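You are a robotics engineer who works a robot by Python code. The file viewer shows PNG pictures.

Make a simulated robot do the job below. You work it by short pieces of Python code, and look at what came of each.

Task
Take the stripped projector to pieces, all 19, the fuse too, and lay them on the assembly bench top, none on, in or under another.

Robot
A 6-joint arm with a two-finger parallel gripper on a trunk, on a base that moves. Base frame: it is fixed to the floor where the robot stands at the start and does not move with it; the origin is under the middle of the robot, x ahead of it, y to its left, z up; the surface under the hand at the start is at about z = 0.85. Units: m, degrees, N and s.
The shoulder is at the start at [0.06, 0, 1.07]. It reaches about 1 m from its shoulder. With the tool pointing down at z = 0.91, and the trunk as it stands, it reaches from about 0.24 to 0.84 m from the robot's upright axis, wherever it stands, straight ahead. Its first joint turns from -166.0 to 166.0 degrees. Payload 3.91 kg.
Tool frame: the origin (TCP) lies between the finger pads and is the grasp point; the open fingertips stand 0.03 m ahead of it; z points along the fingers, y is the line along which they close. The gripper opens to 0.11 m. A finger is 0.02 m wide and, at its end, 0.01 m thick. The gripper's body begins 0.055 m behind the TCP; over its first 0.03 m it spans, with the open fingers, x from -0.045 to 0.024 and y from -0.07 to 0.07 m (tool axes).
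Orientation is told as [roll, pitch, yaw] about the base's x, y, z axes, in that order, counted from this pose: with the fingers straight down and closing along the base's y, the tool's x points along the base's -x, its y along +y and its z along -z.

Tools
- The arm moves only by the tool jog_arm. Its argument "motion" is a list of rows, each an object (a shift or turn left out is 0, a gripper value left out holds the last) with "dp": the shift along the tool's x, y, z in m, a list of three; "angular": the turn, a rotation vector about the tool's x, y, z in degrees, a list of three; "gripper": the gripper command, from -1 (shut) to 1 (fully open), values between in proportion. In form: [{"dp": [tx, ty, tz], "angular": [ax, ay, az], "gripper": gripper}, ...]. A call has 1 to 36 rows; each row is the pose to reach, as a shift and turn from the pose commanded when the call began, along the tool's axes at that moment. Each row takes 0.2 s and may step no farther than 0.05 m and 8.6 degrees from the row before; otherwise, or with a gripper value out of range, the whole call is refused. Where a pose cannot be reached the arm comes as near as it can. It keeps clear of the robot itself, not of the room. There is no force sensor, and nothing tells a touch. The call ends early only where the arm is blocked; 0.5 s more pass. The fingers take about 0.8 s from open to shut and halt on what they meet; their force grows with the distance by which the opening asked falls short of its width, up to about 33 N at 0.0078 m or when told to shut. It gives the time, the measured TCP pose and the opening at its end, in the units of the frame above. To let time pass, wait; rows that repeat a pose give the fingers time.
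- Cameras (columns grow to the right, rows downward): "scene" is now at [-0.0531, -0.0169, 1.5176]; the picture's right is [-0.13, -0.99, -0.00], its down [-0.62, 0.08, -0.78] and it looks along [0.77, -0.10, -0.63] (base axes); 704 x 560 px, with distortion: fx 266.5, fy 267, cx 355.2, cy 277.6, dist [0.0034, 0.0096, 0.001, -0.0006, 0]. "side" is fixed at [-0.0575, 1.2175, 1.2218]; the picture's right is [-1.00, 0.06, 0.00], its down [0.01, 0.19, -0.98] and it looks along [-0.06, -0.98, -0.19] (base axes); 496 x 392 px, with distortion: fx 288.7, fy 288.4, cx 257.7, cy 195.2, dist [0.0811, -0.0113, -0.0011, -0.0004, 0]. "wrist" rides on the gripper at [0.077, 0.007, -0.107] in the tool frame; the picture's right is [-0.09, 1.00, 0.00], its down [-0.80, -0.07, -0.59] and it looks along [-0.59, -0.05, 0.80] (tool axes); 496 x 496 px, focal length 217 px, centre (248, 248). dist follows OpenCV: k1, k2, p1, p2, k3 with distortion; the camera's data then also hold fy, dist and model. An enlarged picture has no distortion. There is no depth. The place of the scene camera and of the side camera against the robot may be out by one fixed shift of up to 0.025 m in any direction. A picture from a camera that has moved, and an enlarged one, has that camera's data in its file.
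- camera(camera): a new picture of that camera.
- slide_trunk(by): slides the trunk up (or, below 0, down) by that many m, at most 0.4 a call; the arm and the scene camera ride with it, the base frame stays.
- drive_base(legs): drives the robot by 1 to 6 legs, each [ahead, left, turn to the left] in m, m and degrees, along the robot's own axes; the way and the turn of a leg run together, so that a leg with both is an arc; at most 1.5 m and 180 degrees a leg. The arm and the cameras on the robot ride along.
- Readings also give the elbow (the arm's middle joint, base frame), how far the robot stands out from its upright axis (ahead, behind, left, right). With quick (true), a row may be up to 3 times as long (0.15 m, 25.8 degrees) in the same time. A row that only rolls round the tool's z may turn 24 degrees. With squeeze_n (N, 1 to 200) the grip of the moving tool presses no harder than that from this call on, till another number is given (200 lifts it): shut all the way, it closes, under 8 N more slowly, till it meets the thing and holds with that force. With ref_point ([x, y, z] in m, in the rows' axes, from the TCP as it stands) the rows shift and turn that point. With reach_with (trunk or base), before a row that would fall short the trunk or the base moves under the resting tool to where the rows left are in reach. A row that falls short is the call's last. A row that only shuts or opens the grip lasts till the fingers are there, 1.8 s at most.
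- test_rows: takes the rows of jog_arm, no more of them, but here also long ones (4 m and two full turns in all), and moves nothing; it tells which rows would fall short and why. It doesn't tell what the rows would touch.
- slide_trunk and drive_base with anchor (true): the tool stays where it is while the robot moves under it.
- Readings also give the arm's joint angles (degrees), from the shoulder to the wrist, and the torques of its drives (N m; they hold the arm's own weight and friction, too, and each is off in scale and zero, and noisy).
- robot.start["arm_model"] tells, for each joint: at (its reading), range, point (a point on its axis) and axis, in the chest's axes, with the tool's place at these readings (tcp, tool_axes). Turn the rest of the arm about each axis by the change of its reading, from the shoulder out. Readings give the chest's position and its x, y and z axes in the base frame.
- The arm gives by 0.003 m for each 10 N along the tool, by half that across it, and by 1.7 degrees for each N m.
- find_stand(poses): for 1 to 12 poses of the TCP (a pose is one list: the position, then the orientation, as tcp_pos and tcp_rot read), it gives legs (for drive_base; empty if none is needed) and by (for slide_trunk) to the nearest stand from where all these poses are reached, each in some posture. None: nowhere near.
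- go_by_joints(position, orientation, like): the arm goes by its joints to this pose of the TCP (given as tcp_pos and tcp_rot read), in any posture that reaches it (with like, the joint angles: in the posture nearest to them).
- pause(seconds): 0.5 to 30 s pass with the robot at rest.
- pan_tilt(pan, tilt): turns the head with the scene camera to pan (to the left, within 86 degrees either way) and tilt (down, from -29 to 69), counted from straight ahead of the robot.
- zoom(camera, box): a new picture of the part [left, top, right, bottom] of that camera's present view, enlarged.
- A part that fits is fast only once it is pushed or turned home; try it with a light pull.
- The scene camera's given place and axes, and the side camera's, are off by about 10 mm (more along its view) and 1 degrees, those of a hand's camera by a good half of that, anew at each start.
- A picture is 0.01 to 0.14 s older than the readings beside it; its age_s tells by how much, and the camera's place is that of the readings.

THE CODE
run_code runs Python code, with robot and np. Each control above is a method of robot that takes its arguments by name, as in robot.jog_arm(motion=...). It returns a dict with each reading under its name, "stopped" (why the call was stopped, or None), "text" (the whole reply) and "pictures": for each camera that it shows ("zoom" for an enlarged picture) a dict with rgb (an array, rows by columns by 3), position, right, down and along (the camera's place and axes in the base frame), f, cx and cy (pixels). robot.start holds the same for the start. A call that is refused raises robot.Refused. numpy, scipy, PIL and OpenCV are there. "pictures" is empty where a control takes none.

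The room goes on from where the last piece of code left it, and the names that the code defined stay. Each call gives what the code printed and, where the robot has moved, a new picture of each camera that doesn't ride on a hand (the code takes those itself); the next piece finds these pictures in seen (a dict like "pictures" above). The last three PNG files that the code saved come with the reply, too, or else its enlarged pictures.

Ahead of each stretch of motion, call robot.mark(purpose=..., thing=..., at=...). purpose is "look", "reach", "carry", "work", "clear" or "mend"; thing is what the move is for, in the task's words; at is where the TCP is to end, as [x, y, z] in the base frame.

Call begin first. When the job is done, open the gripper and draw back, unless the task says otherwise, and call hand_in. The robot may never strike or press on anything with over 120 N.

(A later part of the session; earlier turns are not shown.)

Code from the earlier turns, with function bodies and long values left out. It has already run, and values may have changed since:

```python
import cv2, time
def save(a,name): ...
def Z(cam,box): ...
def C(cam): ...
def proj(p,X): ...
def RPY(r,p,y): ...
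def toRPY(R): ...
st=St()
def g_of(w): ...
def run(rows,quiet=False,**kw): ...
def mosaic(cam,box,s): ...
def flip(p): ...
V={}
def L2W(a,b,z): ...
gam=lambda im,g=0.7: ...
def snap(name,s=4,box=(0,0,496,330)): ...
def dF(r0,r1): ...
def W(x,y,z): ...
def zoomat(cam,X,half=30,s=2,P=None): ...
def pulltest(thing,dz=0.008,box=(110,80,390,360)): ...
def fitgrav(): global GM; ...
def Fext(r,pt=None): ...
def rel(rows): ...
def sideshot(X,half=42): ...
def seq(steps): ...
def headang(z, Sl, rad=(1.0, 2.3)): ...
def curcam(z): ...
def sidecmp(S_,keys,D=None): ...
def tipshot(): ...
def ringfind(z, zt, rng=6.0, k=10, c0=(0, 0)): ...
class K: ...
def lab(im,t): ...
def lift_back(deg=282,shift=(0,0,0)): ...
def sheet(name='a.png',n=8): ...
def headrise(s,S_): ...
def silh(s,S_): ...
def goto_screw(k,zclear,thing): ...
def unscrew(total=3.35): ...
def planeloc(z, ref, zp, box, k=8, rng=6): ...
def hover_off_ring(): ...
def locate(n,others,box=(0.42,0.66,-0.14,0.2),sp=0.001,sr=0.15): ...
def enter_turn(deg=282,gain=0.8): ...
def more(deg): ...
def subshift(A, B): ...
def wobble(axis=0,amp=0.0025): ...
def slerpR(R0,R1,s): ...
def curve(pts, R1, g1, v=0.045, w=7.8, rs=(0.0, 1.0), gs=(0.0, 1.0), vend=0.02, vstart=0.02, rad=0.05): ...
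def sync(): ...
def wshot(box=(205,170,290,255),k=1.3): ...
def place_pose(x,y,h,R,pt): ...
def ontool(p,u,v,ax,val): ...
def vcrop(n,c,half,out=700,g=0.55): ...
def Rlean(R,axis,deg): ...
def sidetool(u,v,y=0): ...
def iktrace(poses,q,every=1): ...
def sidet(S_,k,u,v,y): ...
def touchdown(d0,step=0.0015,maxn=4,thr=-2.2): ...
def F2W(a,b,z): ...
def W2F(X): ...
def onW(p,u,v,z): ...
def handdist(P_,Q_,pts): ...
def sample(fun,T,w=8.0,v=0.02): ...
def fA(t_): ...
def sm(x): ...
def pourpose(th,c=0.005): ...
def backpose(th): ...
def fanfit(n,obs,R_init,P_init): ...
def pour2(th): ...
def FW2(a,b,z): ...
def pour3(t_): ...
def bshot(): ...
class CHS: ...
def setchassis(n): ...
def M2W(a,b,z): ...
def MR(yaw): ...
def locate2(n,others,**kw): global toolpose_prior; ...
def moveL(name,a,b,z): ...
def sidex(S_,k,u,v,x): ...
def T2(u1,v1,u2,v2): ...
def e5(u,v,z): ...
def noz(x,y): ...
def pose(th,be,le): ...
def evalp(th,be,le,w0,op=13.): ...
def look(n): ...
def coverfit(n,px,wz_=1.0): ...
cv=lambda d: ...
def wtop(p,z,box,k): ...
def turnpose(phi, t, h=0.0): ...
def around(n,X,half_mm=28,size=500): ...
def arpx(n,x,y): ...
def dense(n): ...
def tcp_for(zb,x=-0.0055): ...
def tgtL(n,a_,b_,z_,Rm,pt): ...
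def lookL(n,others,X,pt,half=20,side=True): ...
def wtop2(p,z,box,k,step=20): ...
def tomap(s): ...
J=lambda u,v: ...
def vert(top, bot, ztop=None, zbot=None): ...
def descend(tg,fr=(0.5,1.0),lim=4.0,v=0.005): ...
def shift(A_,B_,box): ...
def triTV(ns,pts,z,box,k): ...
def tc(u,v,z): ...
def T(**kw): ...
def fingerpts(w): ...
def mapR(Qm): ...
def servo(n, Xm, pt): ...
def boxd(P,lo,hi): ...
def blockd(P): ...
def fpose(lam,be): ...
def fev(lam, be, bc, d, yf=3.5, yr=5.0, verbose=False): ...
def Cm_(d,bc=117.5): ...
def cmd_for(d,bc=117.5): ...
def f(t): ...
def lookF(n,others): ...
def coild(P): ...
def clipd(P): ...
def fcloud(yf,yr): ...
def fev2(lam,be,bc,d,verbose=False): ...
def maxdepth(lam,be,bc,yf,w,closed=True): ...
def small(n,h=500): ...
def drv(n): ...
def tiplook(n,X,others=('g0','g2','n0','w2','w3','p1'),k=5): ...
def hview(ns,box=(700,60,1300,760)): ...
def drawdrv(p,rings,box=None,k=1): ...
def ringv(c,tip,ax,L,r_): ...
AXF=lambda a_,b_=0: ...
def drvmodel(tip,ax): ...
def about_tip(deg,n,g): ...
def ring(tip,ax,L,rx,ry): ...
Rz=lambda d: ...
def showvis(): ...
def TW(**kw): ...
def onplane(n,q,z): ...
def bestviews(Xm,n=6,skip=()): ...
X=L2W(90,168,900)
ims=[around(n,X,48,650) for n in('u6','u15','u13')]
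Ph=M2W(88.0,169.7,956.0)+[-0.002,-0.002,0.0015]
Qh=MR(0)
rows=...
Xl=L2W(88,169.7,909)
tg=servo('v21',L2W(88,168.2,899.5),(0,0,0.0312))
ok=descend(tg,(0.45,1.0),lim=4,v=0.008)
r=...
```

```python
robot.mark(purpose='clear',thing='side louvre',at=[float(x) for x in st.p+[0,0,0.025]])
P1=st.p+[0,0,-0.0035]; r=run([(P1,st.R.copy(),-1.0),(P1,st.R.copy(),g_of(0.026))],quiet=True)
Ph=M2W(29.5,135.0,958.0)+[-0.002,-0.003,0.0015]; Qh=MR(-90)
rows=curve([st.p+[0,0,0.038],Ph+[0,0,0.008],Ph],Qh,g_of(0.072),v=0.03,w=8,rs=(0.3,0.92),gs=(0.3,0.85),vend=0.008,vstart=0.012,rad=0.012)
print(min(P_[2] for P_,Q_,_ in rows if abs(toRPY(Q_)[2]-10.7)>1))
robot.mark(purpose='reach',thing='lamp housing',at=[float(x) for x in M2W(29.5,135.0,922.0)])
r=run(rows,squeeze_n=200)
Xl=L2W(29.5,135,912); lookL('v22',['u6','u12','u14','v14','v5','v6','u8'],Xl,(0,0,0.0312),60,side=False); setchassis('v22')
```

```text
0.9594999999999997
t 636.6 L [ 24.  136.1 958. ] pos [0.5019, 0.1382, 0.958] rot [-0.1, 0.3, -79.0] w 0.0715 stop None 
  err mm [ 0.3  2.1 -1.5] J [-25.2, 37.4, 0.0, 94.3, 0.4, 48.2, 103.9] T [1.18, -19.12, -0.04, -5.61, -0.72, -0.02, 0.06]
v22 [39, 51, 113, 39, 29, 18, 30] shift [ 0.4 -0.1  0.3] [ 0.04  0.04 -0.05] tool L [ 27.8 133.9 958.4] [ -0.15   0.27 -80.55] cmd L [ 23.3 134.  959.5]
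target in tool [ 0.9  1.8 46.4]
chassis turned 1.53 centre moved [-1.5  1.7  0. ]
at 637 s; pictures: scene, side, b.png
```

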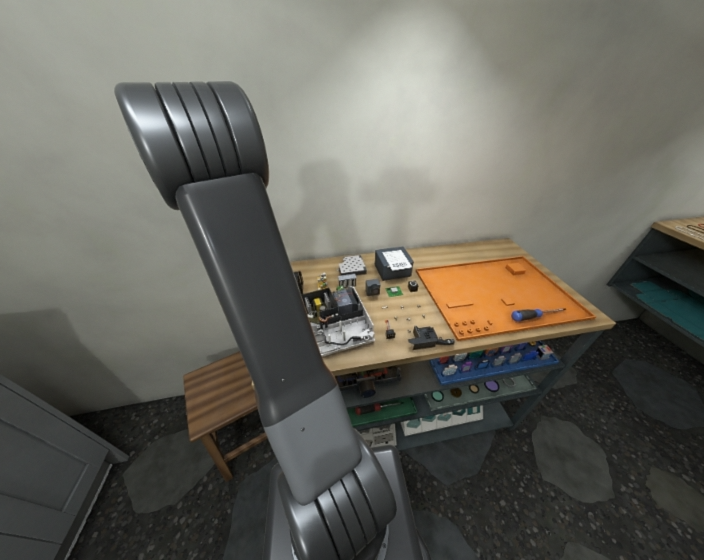

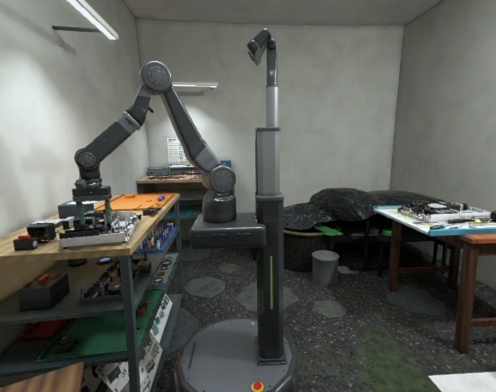

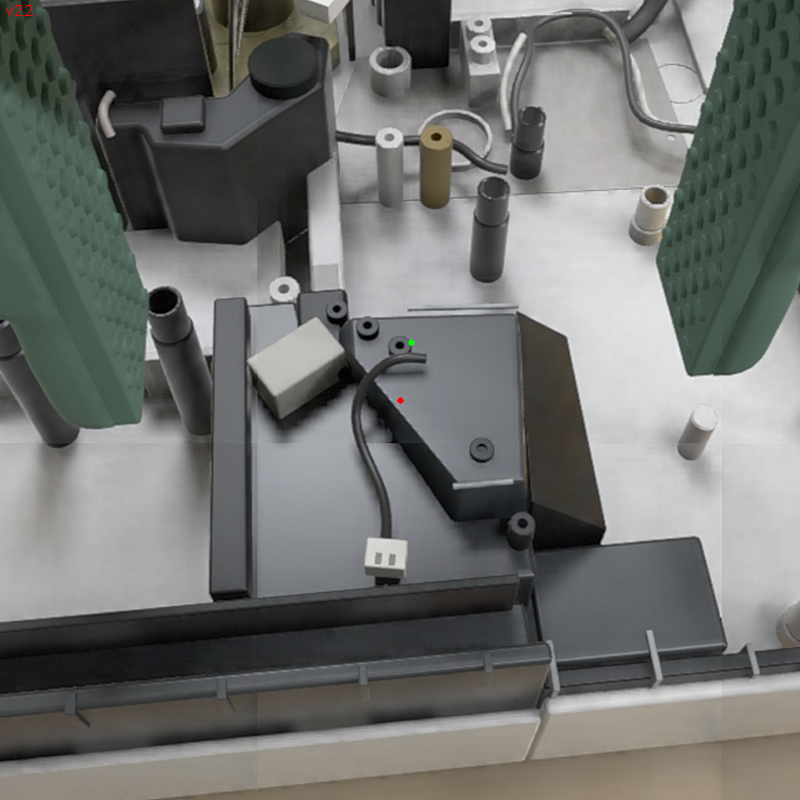

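```python
tg=servo('v22',L2W(28.5,134.5,890.0),(0,0,0.0312)); print((tg-st.p)*1000)
ok=descend(tg,(0.6,1.0),lim=4,v=0.01); r=st.last
if ok:
    r0=r; r=run([(st.p.copy(),st.R.copy(),-1.0)],squeeze_n=18); print(Fext(r),dF(r0,r))
    s0=sideshot(M2W(30,175,880),28); F=pulltest('lamp housing',0.005); print(Fext(st.last)); s1=sideshot(M2W(30,175,880),28)
    save(cv2.resize(np.hstack([s0['rgb'],s1['rgb']]),None,fx=2,fy=2,interpolation=cv2.INTER_CUBIC),'b.png')
```

```text
[  0.6533   0.593  -37.16  ]
  z 0.9358 Fext [-0.5 -0.2 -0.5] dF [-0.3 -0.  -1.1]
  z 0.9207 Fext [-0.4  0.5  1.2] dF [-0.3  0.6  0.7]
t 639.7 L [ 25.3 136.1 920.3] pos [0.5032, 0.1384, 0.9203] rot [-0.2, 0.0, -78.9] w 0.0577 stop None 
  err mm [ 1.   1.8 -2. ] J [-25.4, 41.7, 0.0, 95.1, 0.1, 43.3, 104.2] T [0.03, -18.11, 0.53, -5.1, -0.42, -0.37, 0.1]
(array([ 0.3,  1.9, -3. ]), 0.03) [ 0.8  1.5 -4.2]
t 640.4 L [ 24.6 136.4 921.5] pos [0.5025, 0.1386, 0.9215] rot [-0.1, 0.1, -78.9] w 0.0577 stop None 
  err mm [ 0.3  2.  -5.8] J [-25.3, 41.4, 0.0, 95.3, 0.2, 43.3, 104.2] T [-0.46, -23.65, 0.24, -6.58, -0.61, -0.06, 0.05]
pull F [-2.3  0.8 12.1]
(array([-1.9,  2.7,  9. ]), -0.02)
at 640 s; pictures: scene, side, a.png, b.png
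```

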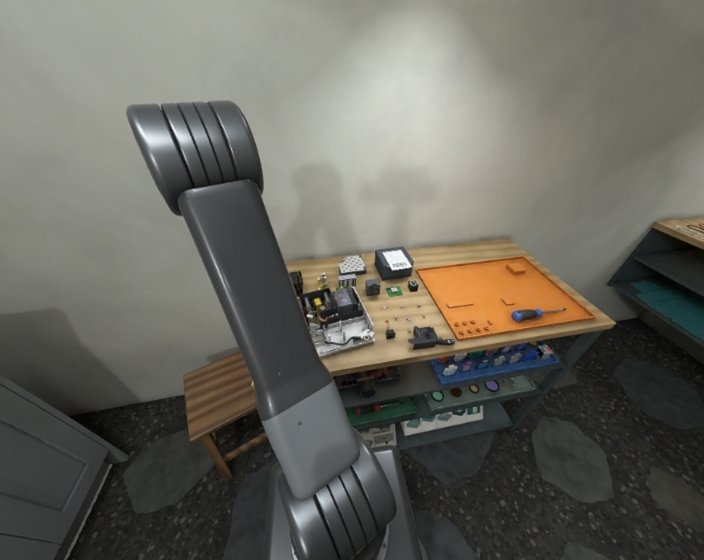

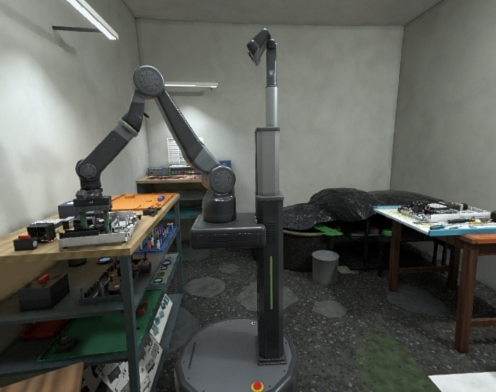

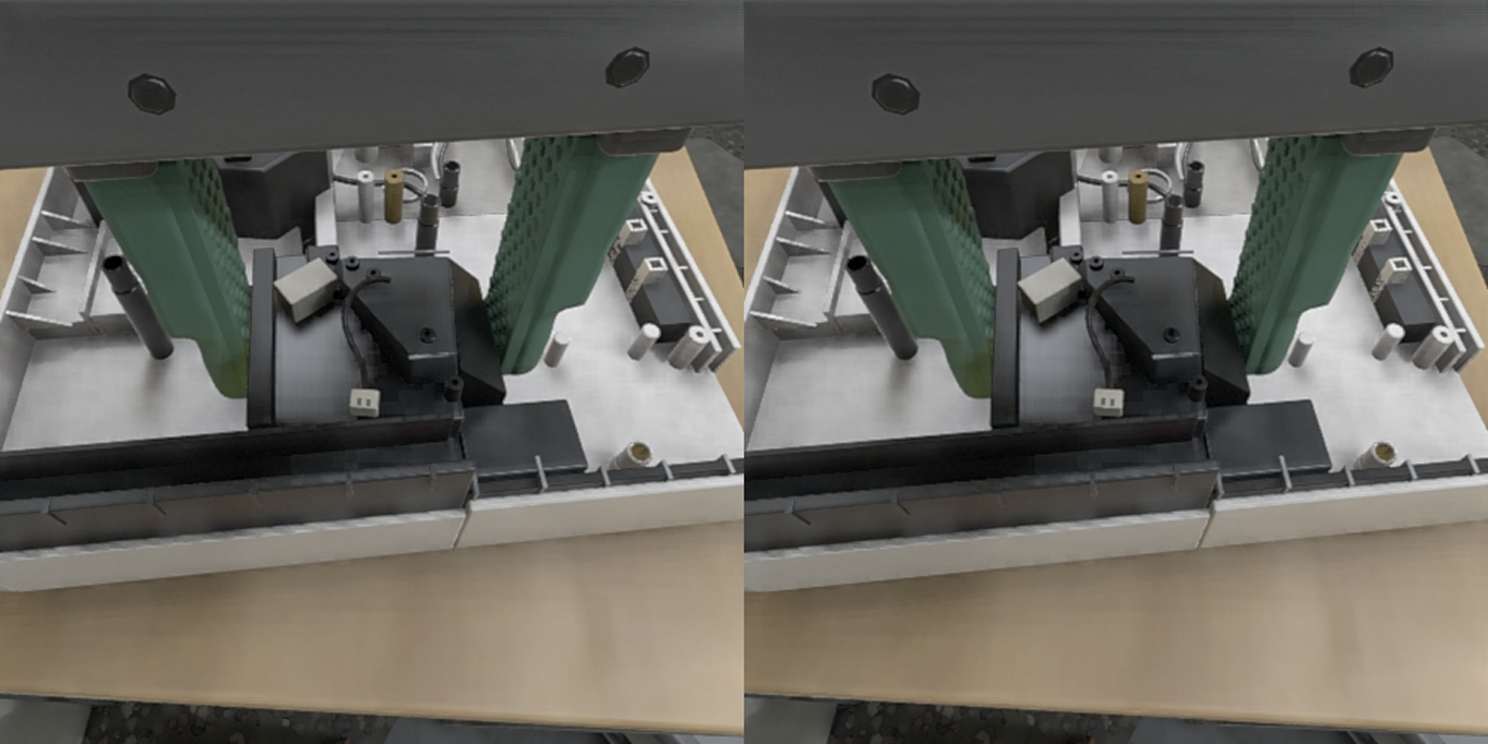

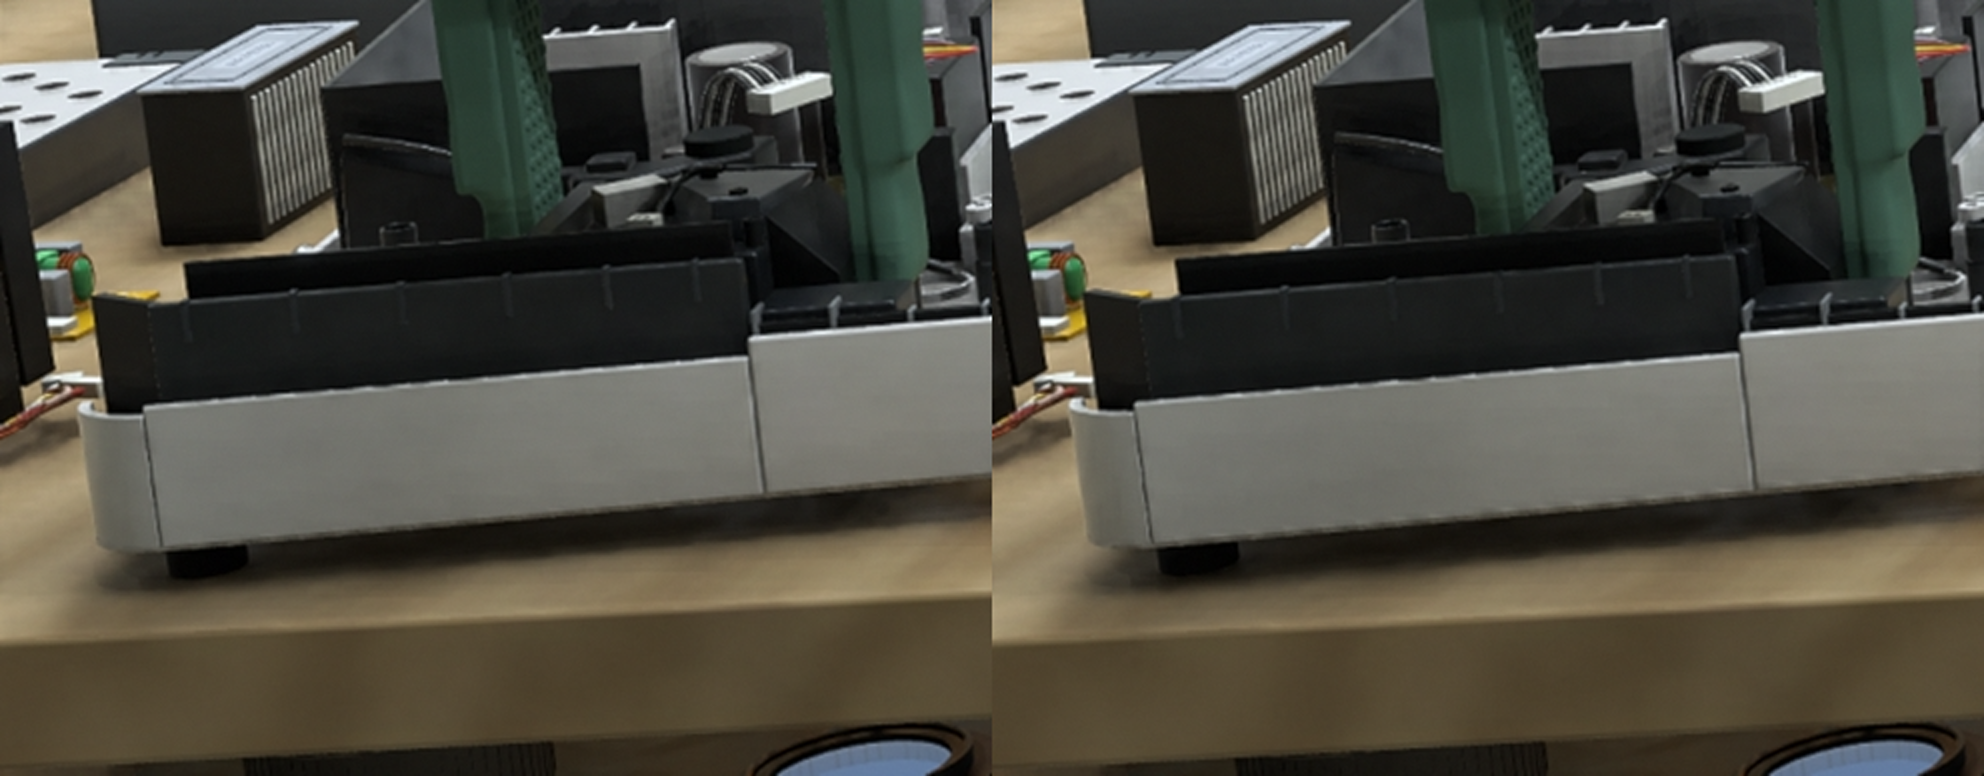

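```python
Pe=W(0.42,0.30,1.10); robot.mark(purpose='clear',thing='projector case',at=[float(x) for x in Pe])
P1=st.p+[0,0,-0.0045]; r=run([(st.p+[0,0,-0.0025],st.R.copy(),-1.0),(P1,st.R.copy(),-1.0),(P1,st.R.copy(),g_of(0.072))],quiet=True); print(r['grip_width'],Fext(r))
rows=curve([st.p+[0,0,0.10],Pe],RPY(0,0,-79),1.0,v=0.045,gs=(0.3,0.9),vend=0.012,vstart=0.012,rad=0.04)
r=run(rows,squeeze_n=200)
p=mosaic('scene',[245,235,465,385],5); V['sc3']=p; save(cv2.resize(gam(p['rgb']),None,fx=1.75,fy=1.75,interpolation=cv2.INTER_CUBIC),'a.png')
p=snap('v23'); save(gam(p['rgb']),'b.png')
```

```text
0.0719 (array([-0.6,  0.2,  0.3]), 0.0)
t 643.9 L [ -30.1  310.1 1097.3] pos [0.4207, 0.3013, 1.0973] rot [0.1, 0.1, -78.6] w 0.11 stop None 
  err mm [ 0.7  1.3 -2.7] J [-47.8, 26.2, 0.0, 84.3, 0.0, 69.3, 126.4] T [1.27, -16.41, 0.74, -8.91, -0.86, -0.05, 0.01]
at 644 s; pictures: scene, side, a.png, b.png
```

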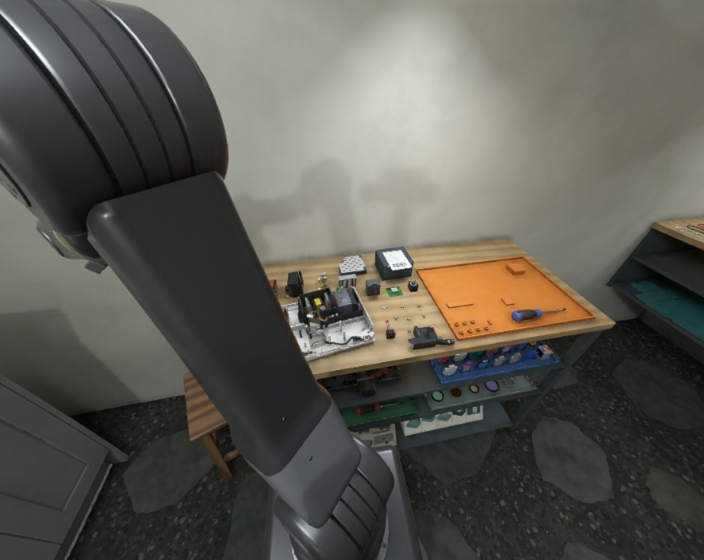

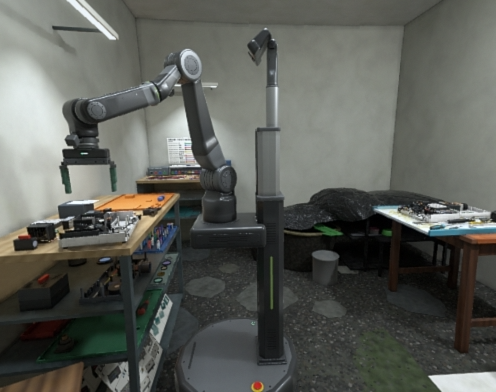

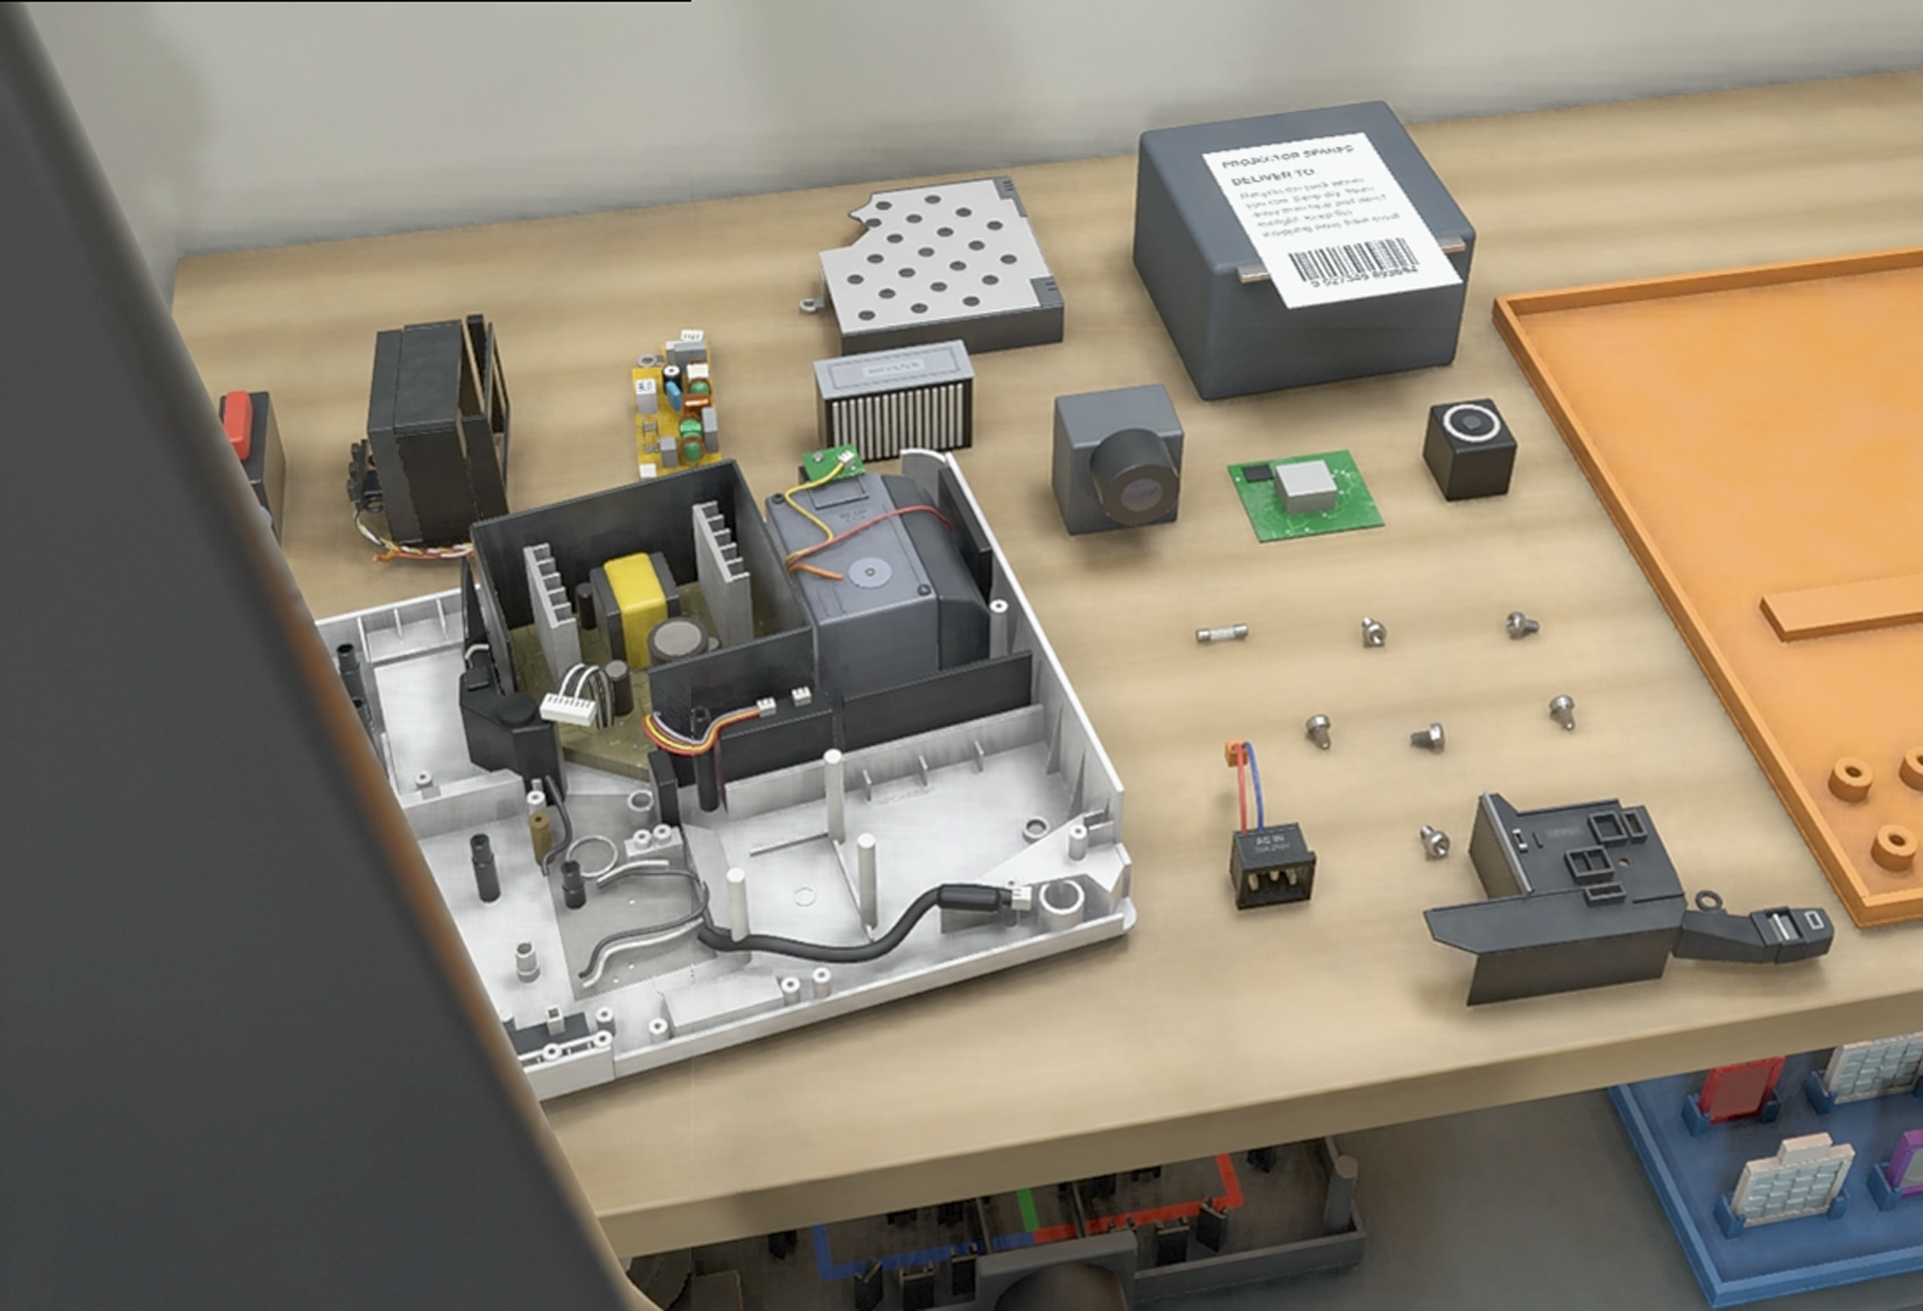

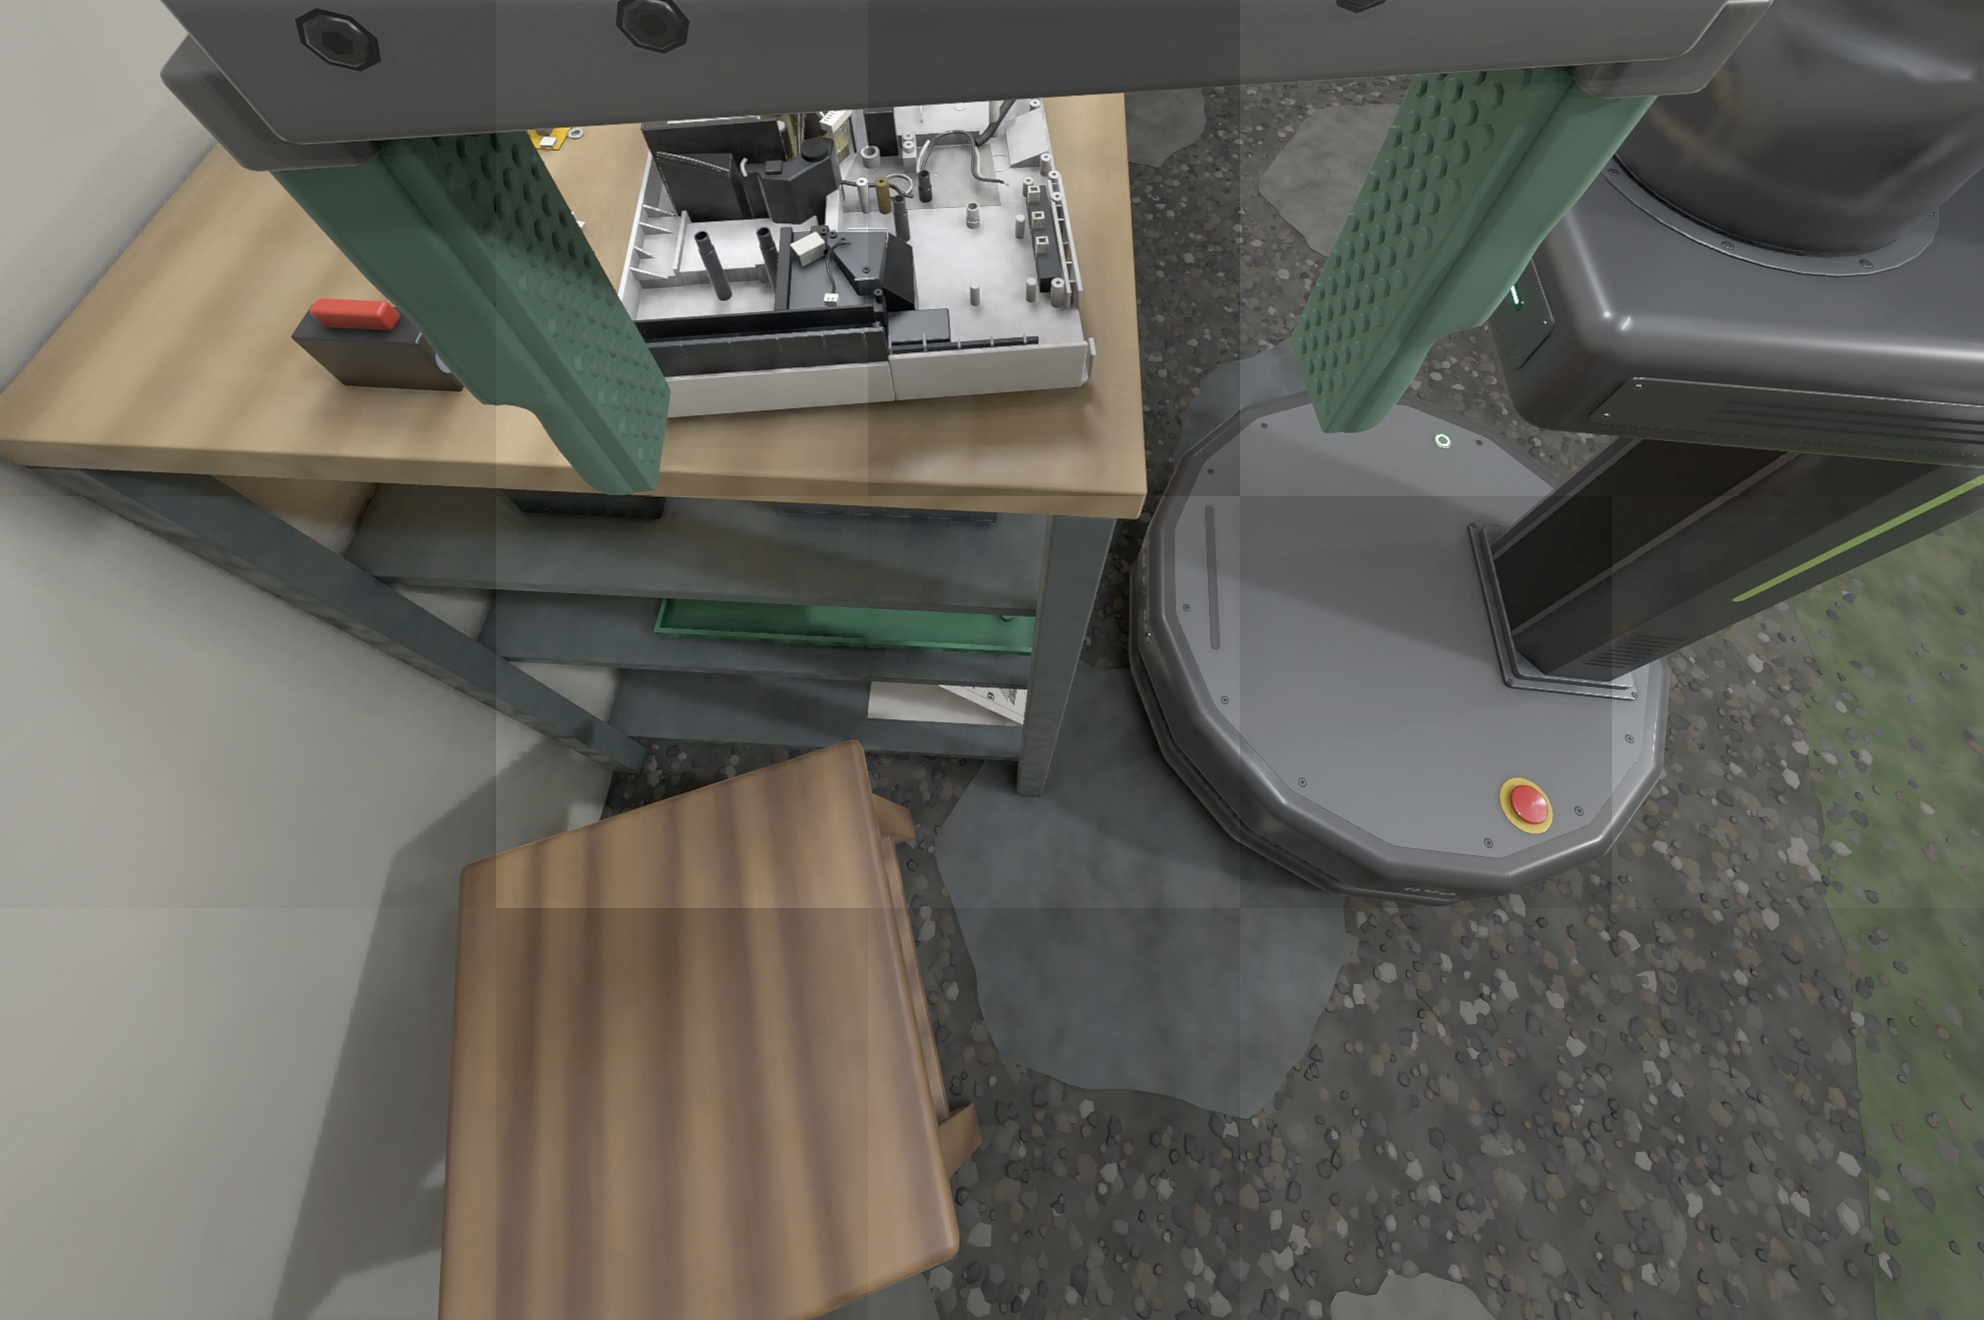

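```python
p=V['v13']
a1=wtop2(p,852,(390,540,-340,-200),5,step=10); a2=wtop2(p,880,(390,540,-340,-200),5,step=10)
save(np.hstack([a1,a2]),'a.png')
Xq=W(0.674,-0.022,0.852); s=sideshot(Xq,10); im=cv2.resize(gam(s['rgb']),None,fx=2,fy=2,interpolation=cv2.INTER_CUBIC); u,v=proj(s,[Xq])[0]; cv2.circle(im,(int(2*u),int(2*v)),50,(255,0,0),1)
save(im,'b.png')
for n in('v21','v22','v23'): print(n,proj(V[n],[CHS.R@Xq+CHS.t if n!='v23' else Xq]))
z=zoomat('scene',W(0.46,-0.28,0.86),24,2); save(gam(z['rgb']),'c.png')
```

```text
v21 [[1692.9282  257.8491]]
v22 [[561.5131  99.4189]]
v23 [[635.1382 101.4838]]
at 644 s; pictures: a.png, b.png, c.png
```

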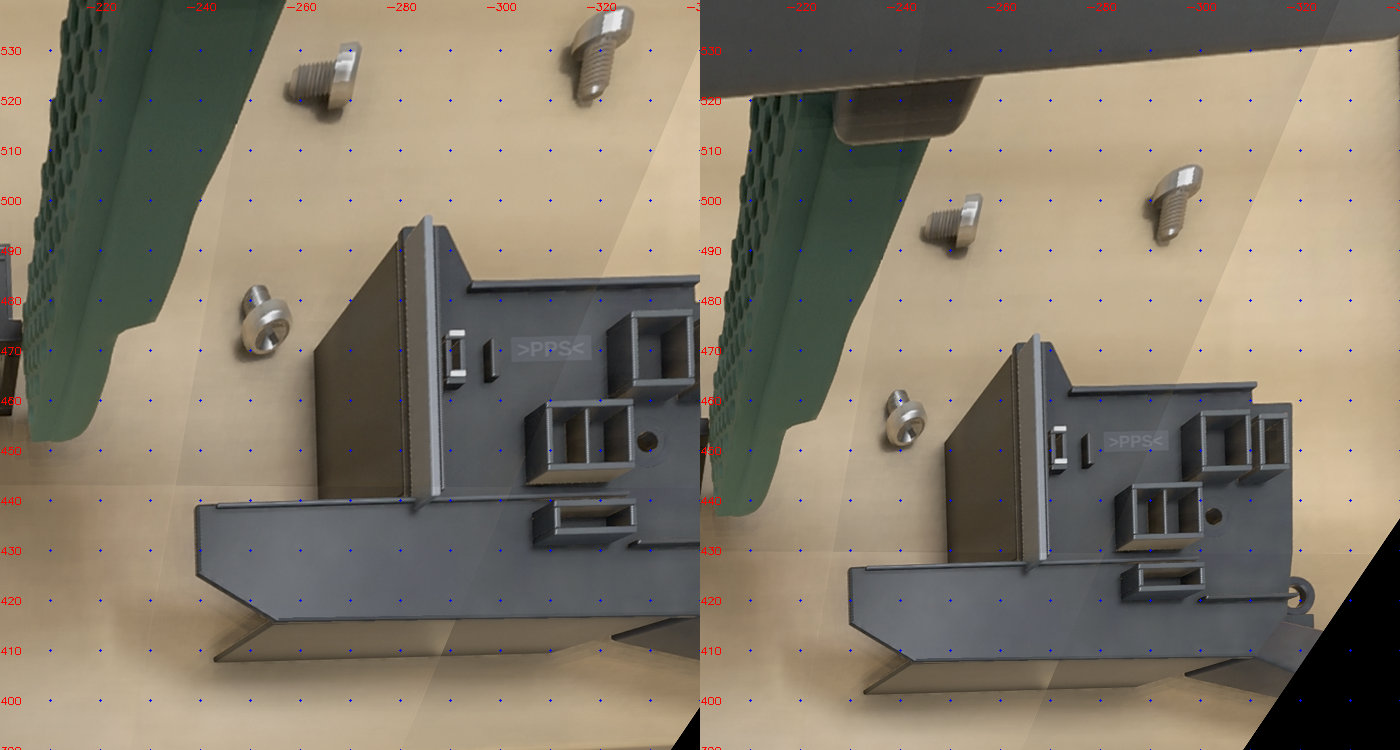

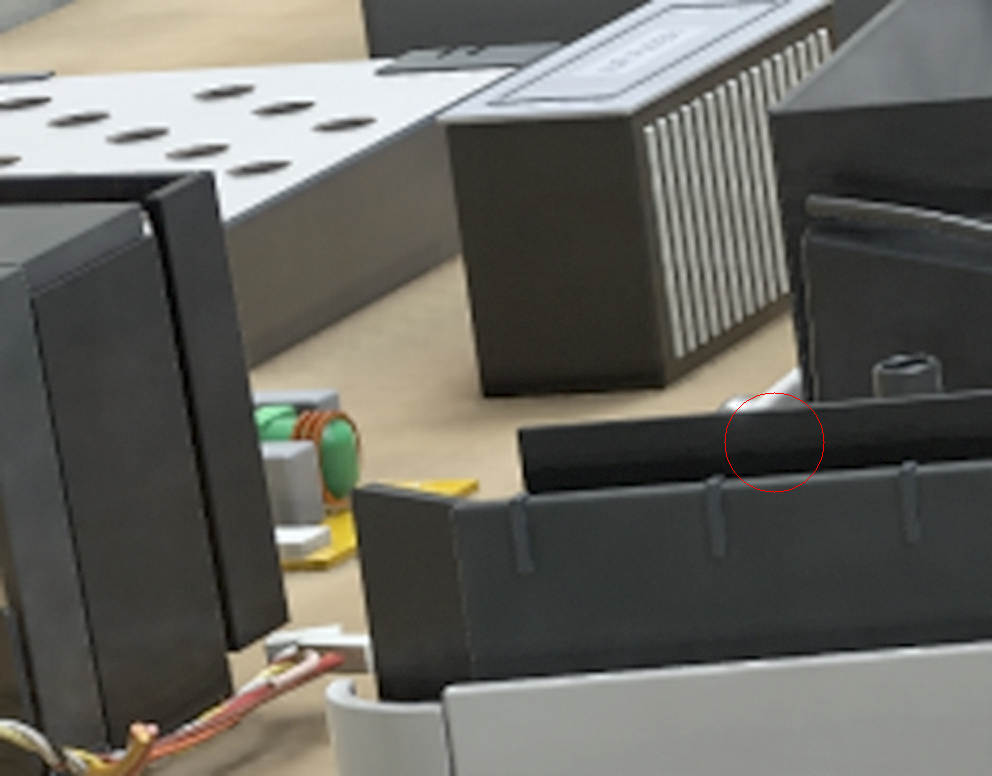

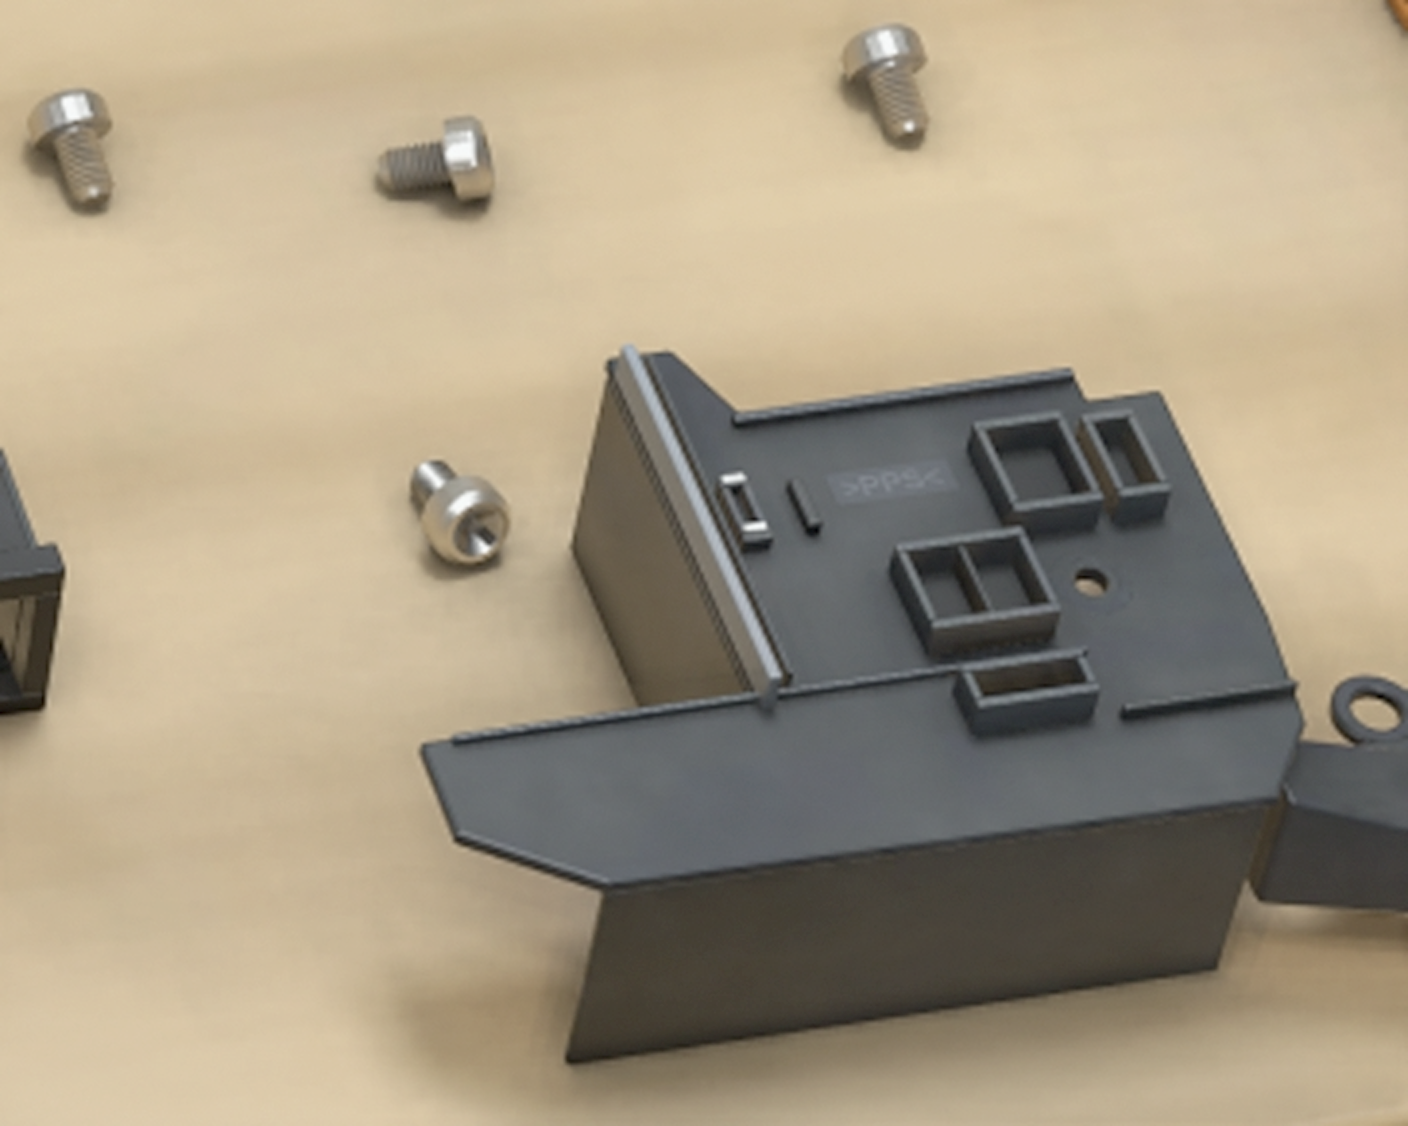

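```python
im=gam(V['v21']['rgb'][60:560,1300:1984]).copy(); cv2.circle(im,(1693-1300,258-60),30,(255,0,0),1); save(cv2.resize(im,None,fx=2,fy=2,interpolation=cv2.INTER_CUBIC),'a.png')
z=flip(Z('wrist',[300,270,383,353])); save(cv2.resize(gam(z['rgb']),None,fx=2,fy=2,interpolation=cv2.INTER_CUBIC),'b.png')
p0=robot.start['pictures']['scene']['rgb']; p1=C('scene')['rgb']
save(np.vstack([cv2.resize(x[230:390,240:630],None,fx=4,fy=4,interpolation=cv2.INTER_CUBIC) for x in(p0,p1)]),'c.png')
```

```text
at 644 s; pictures: a.png, b.png, c.png
```

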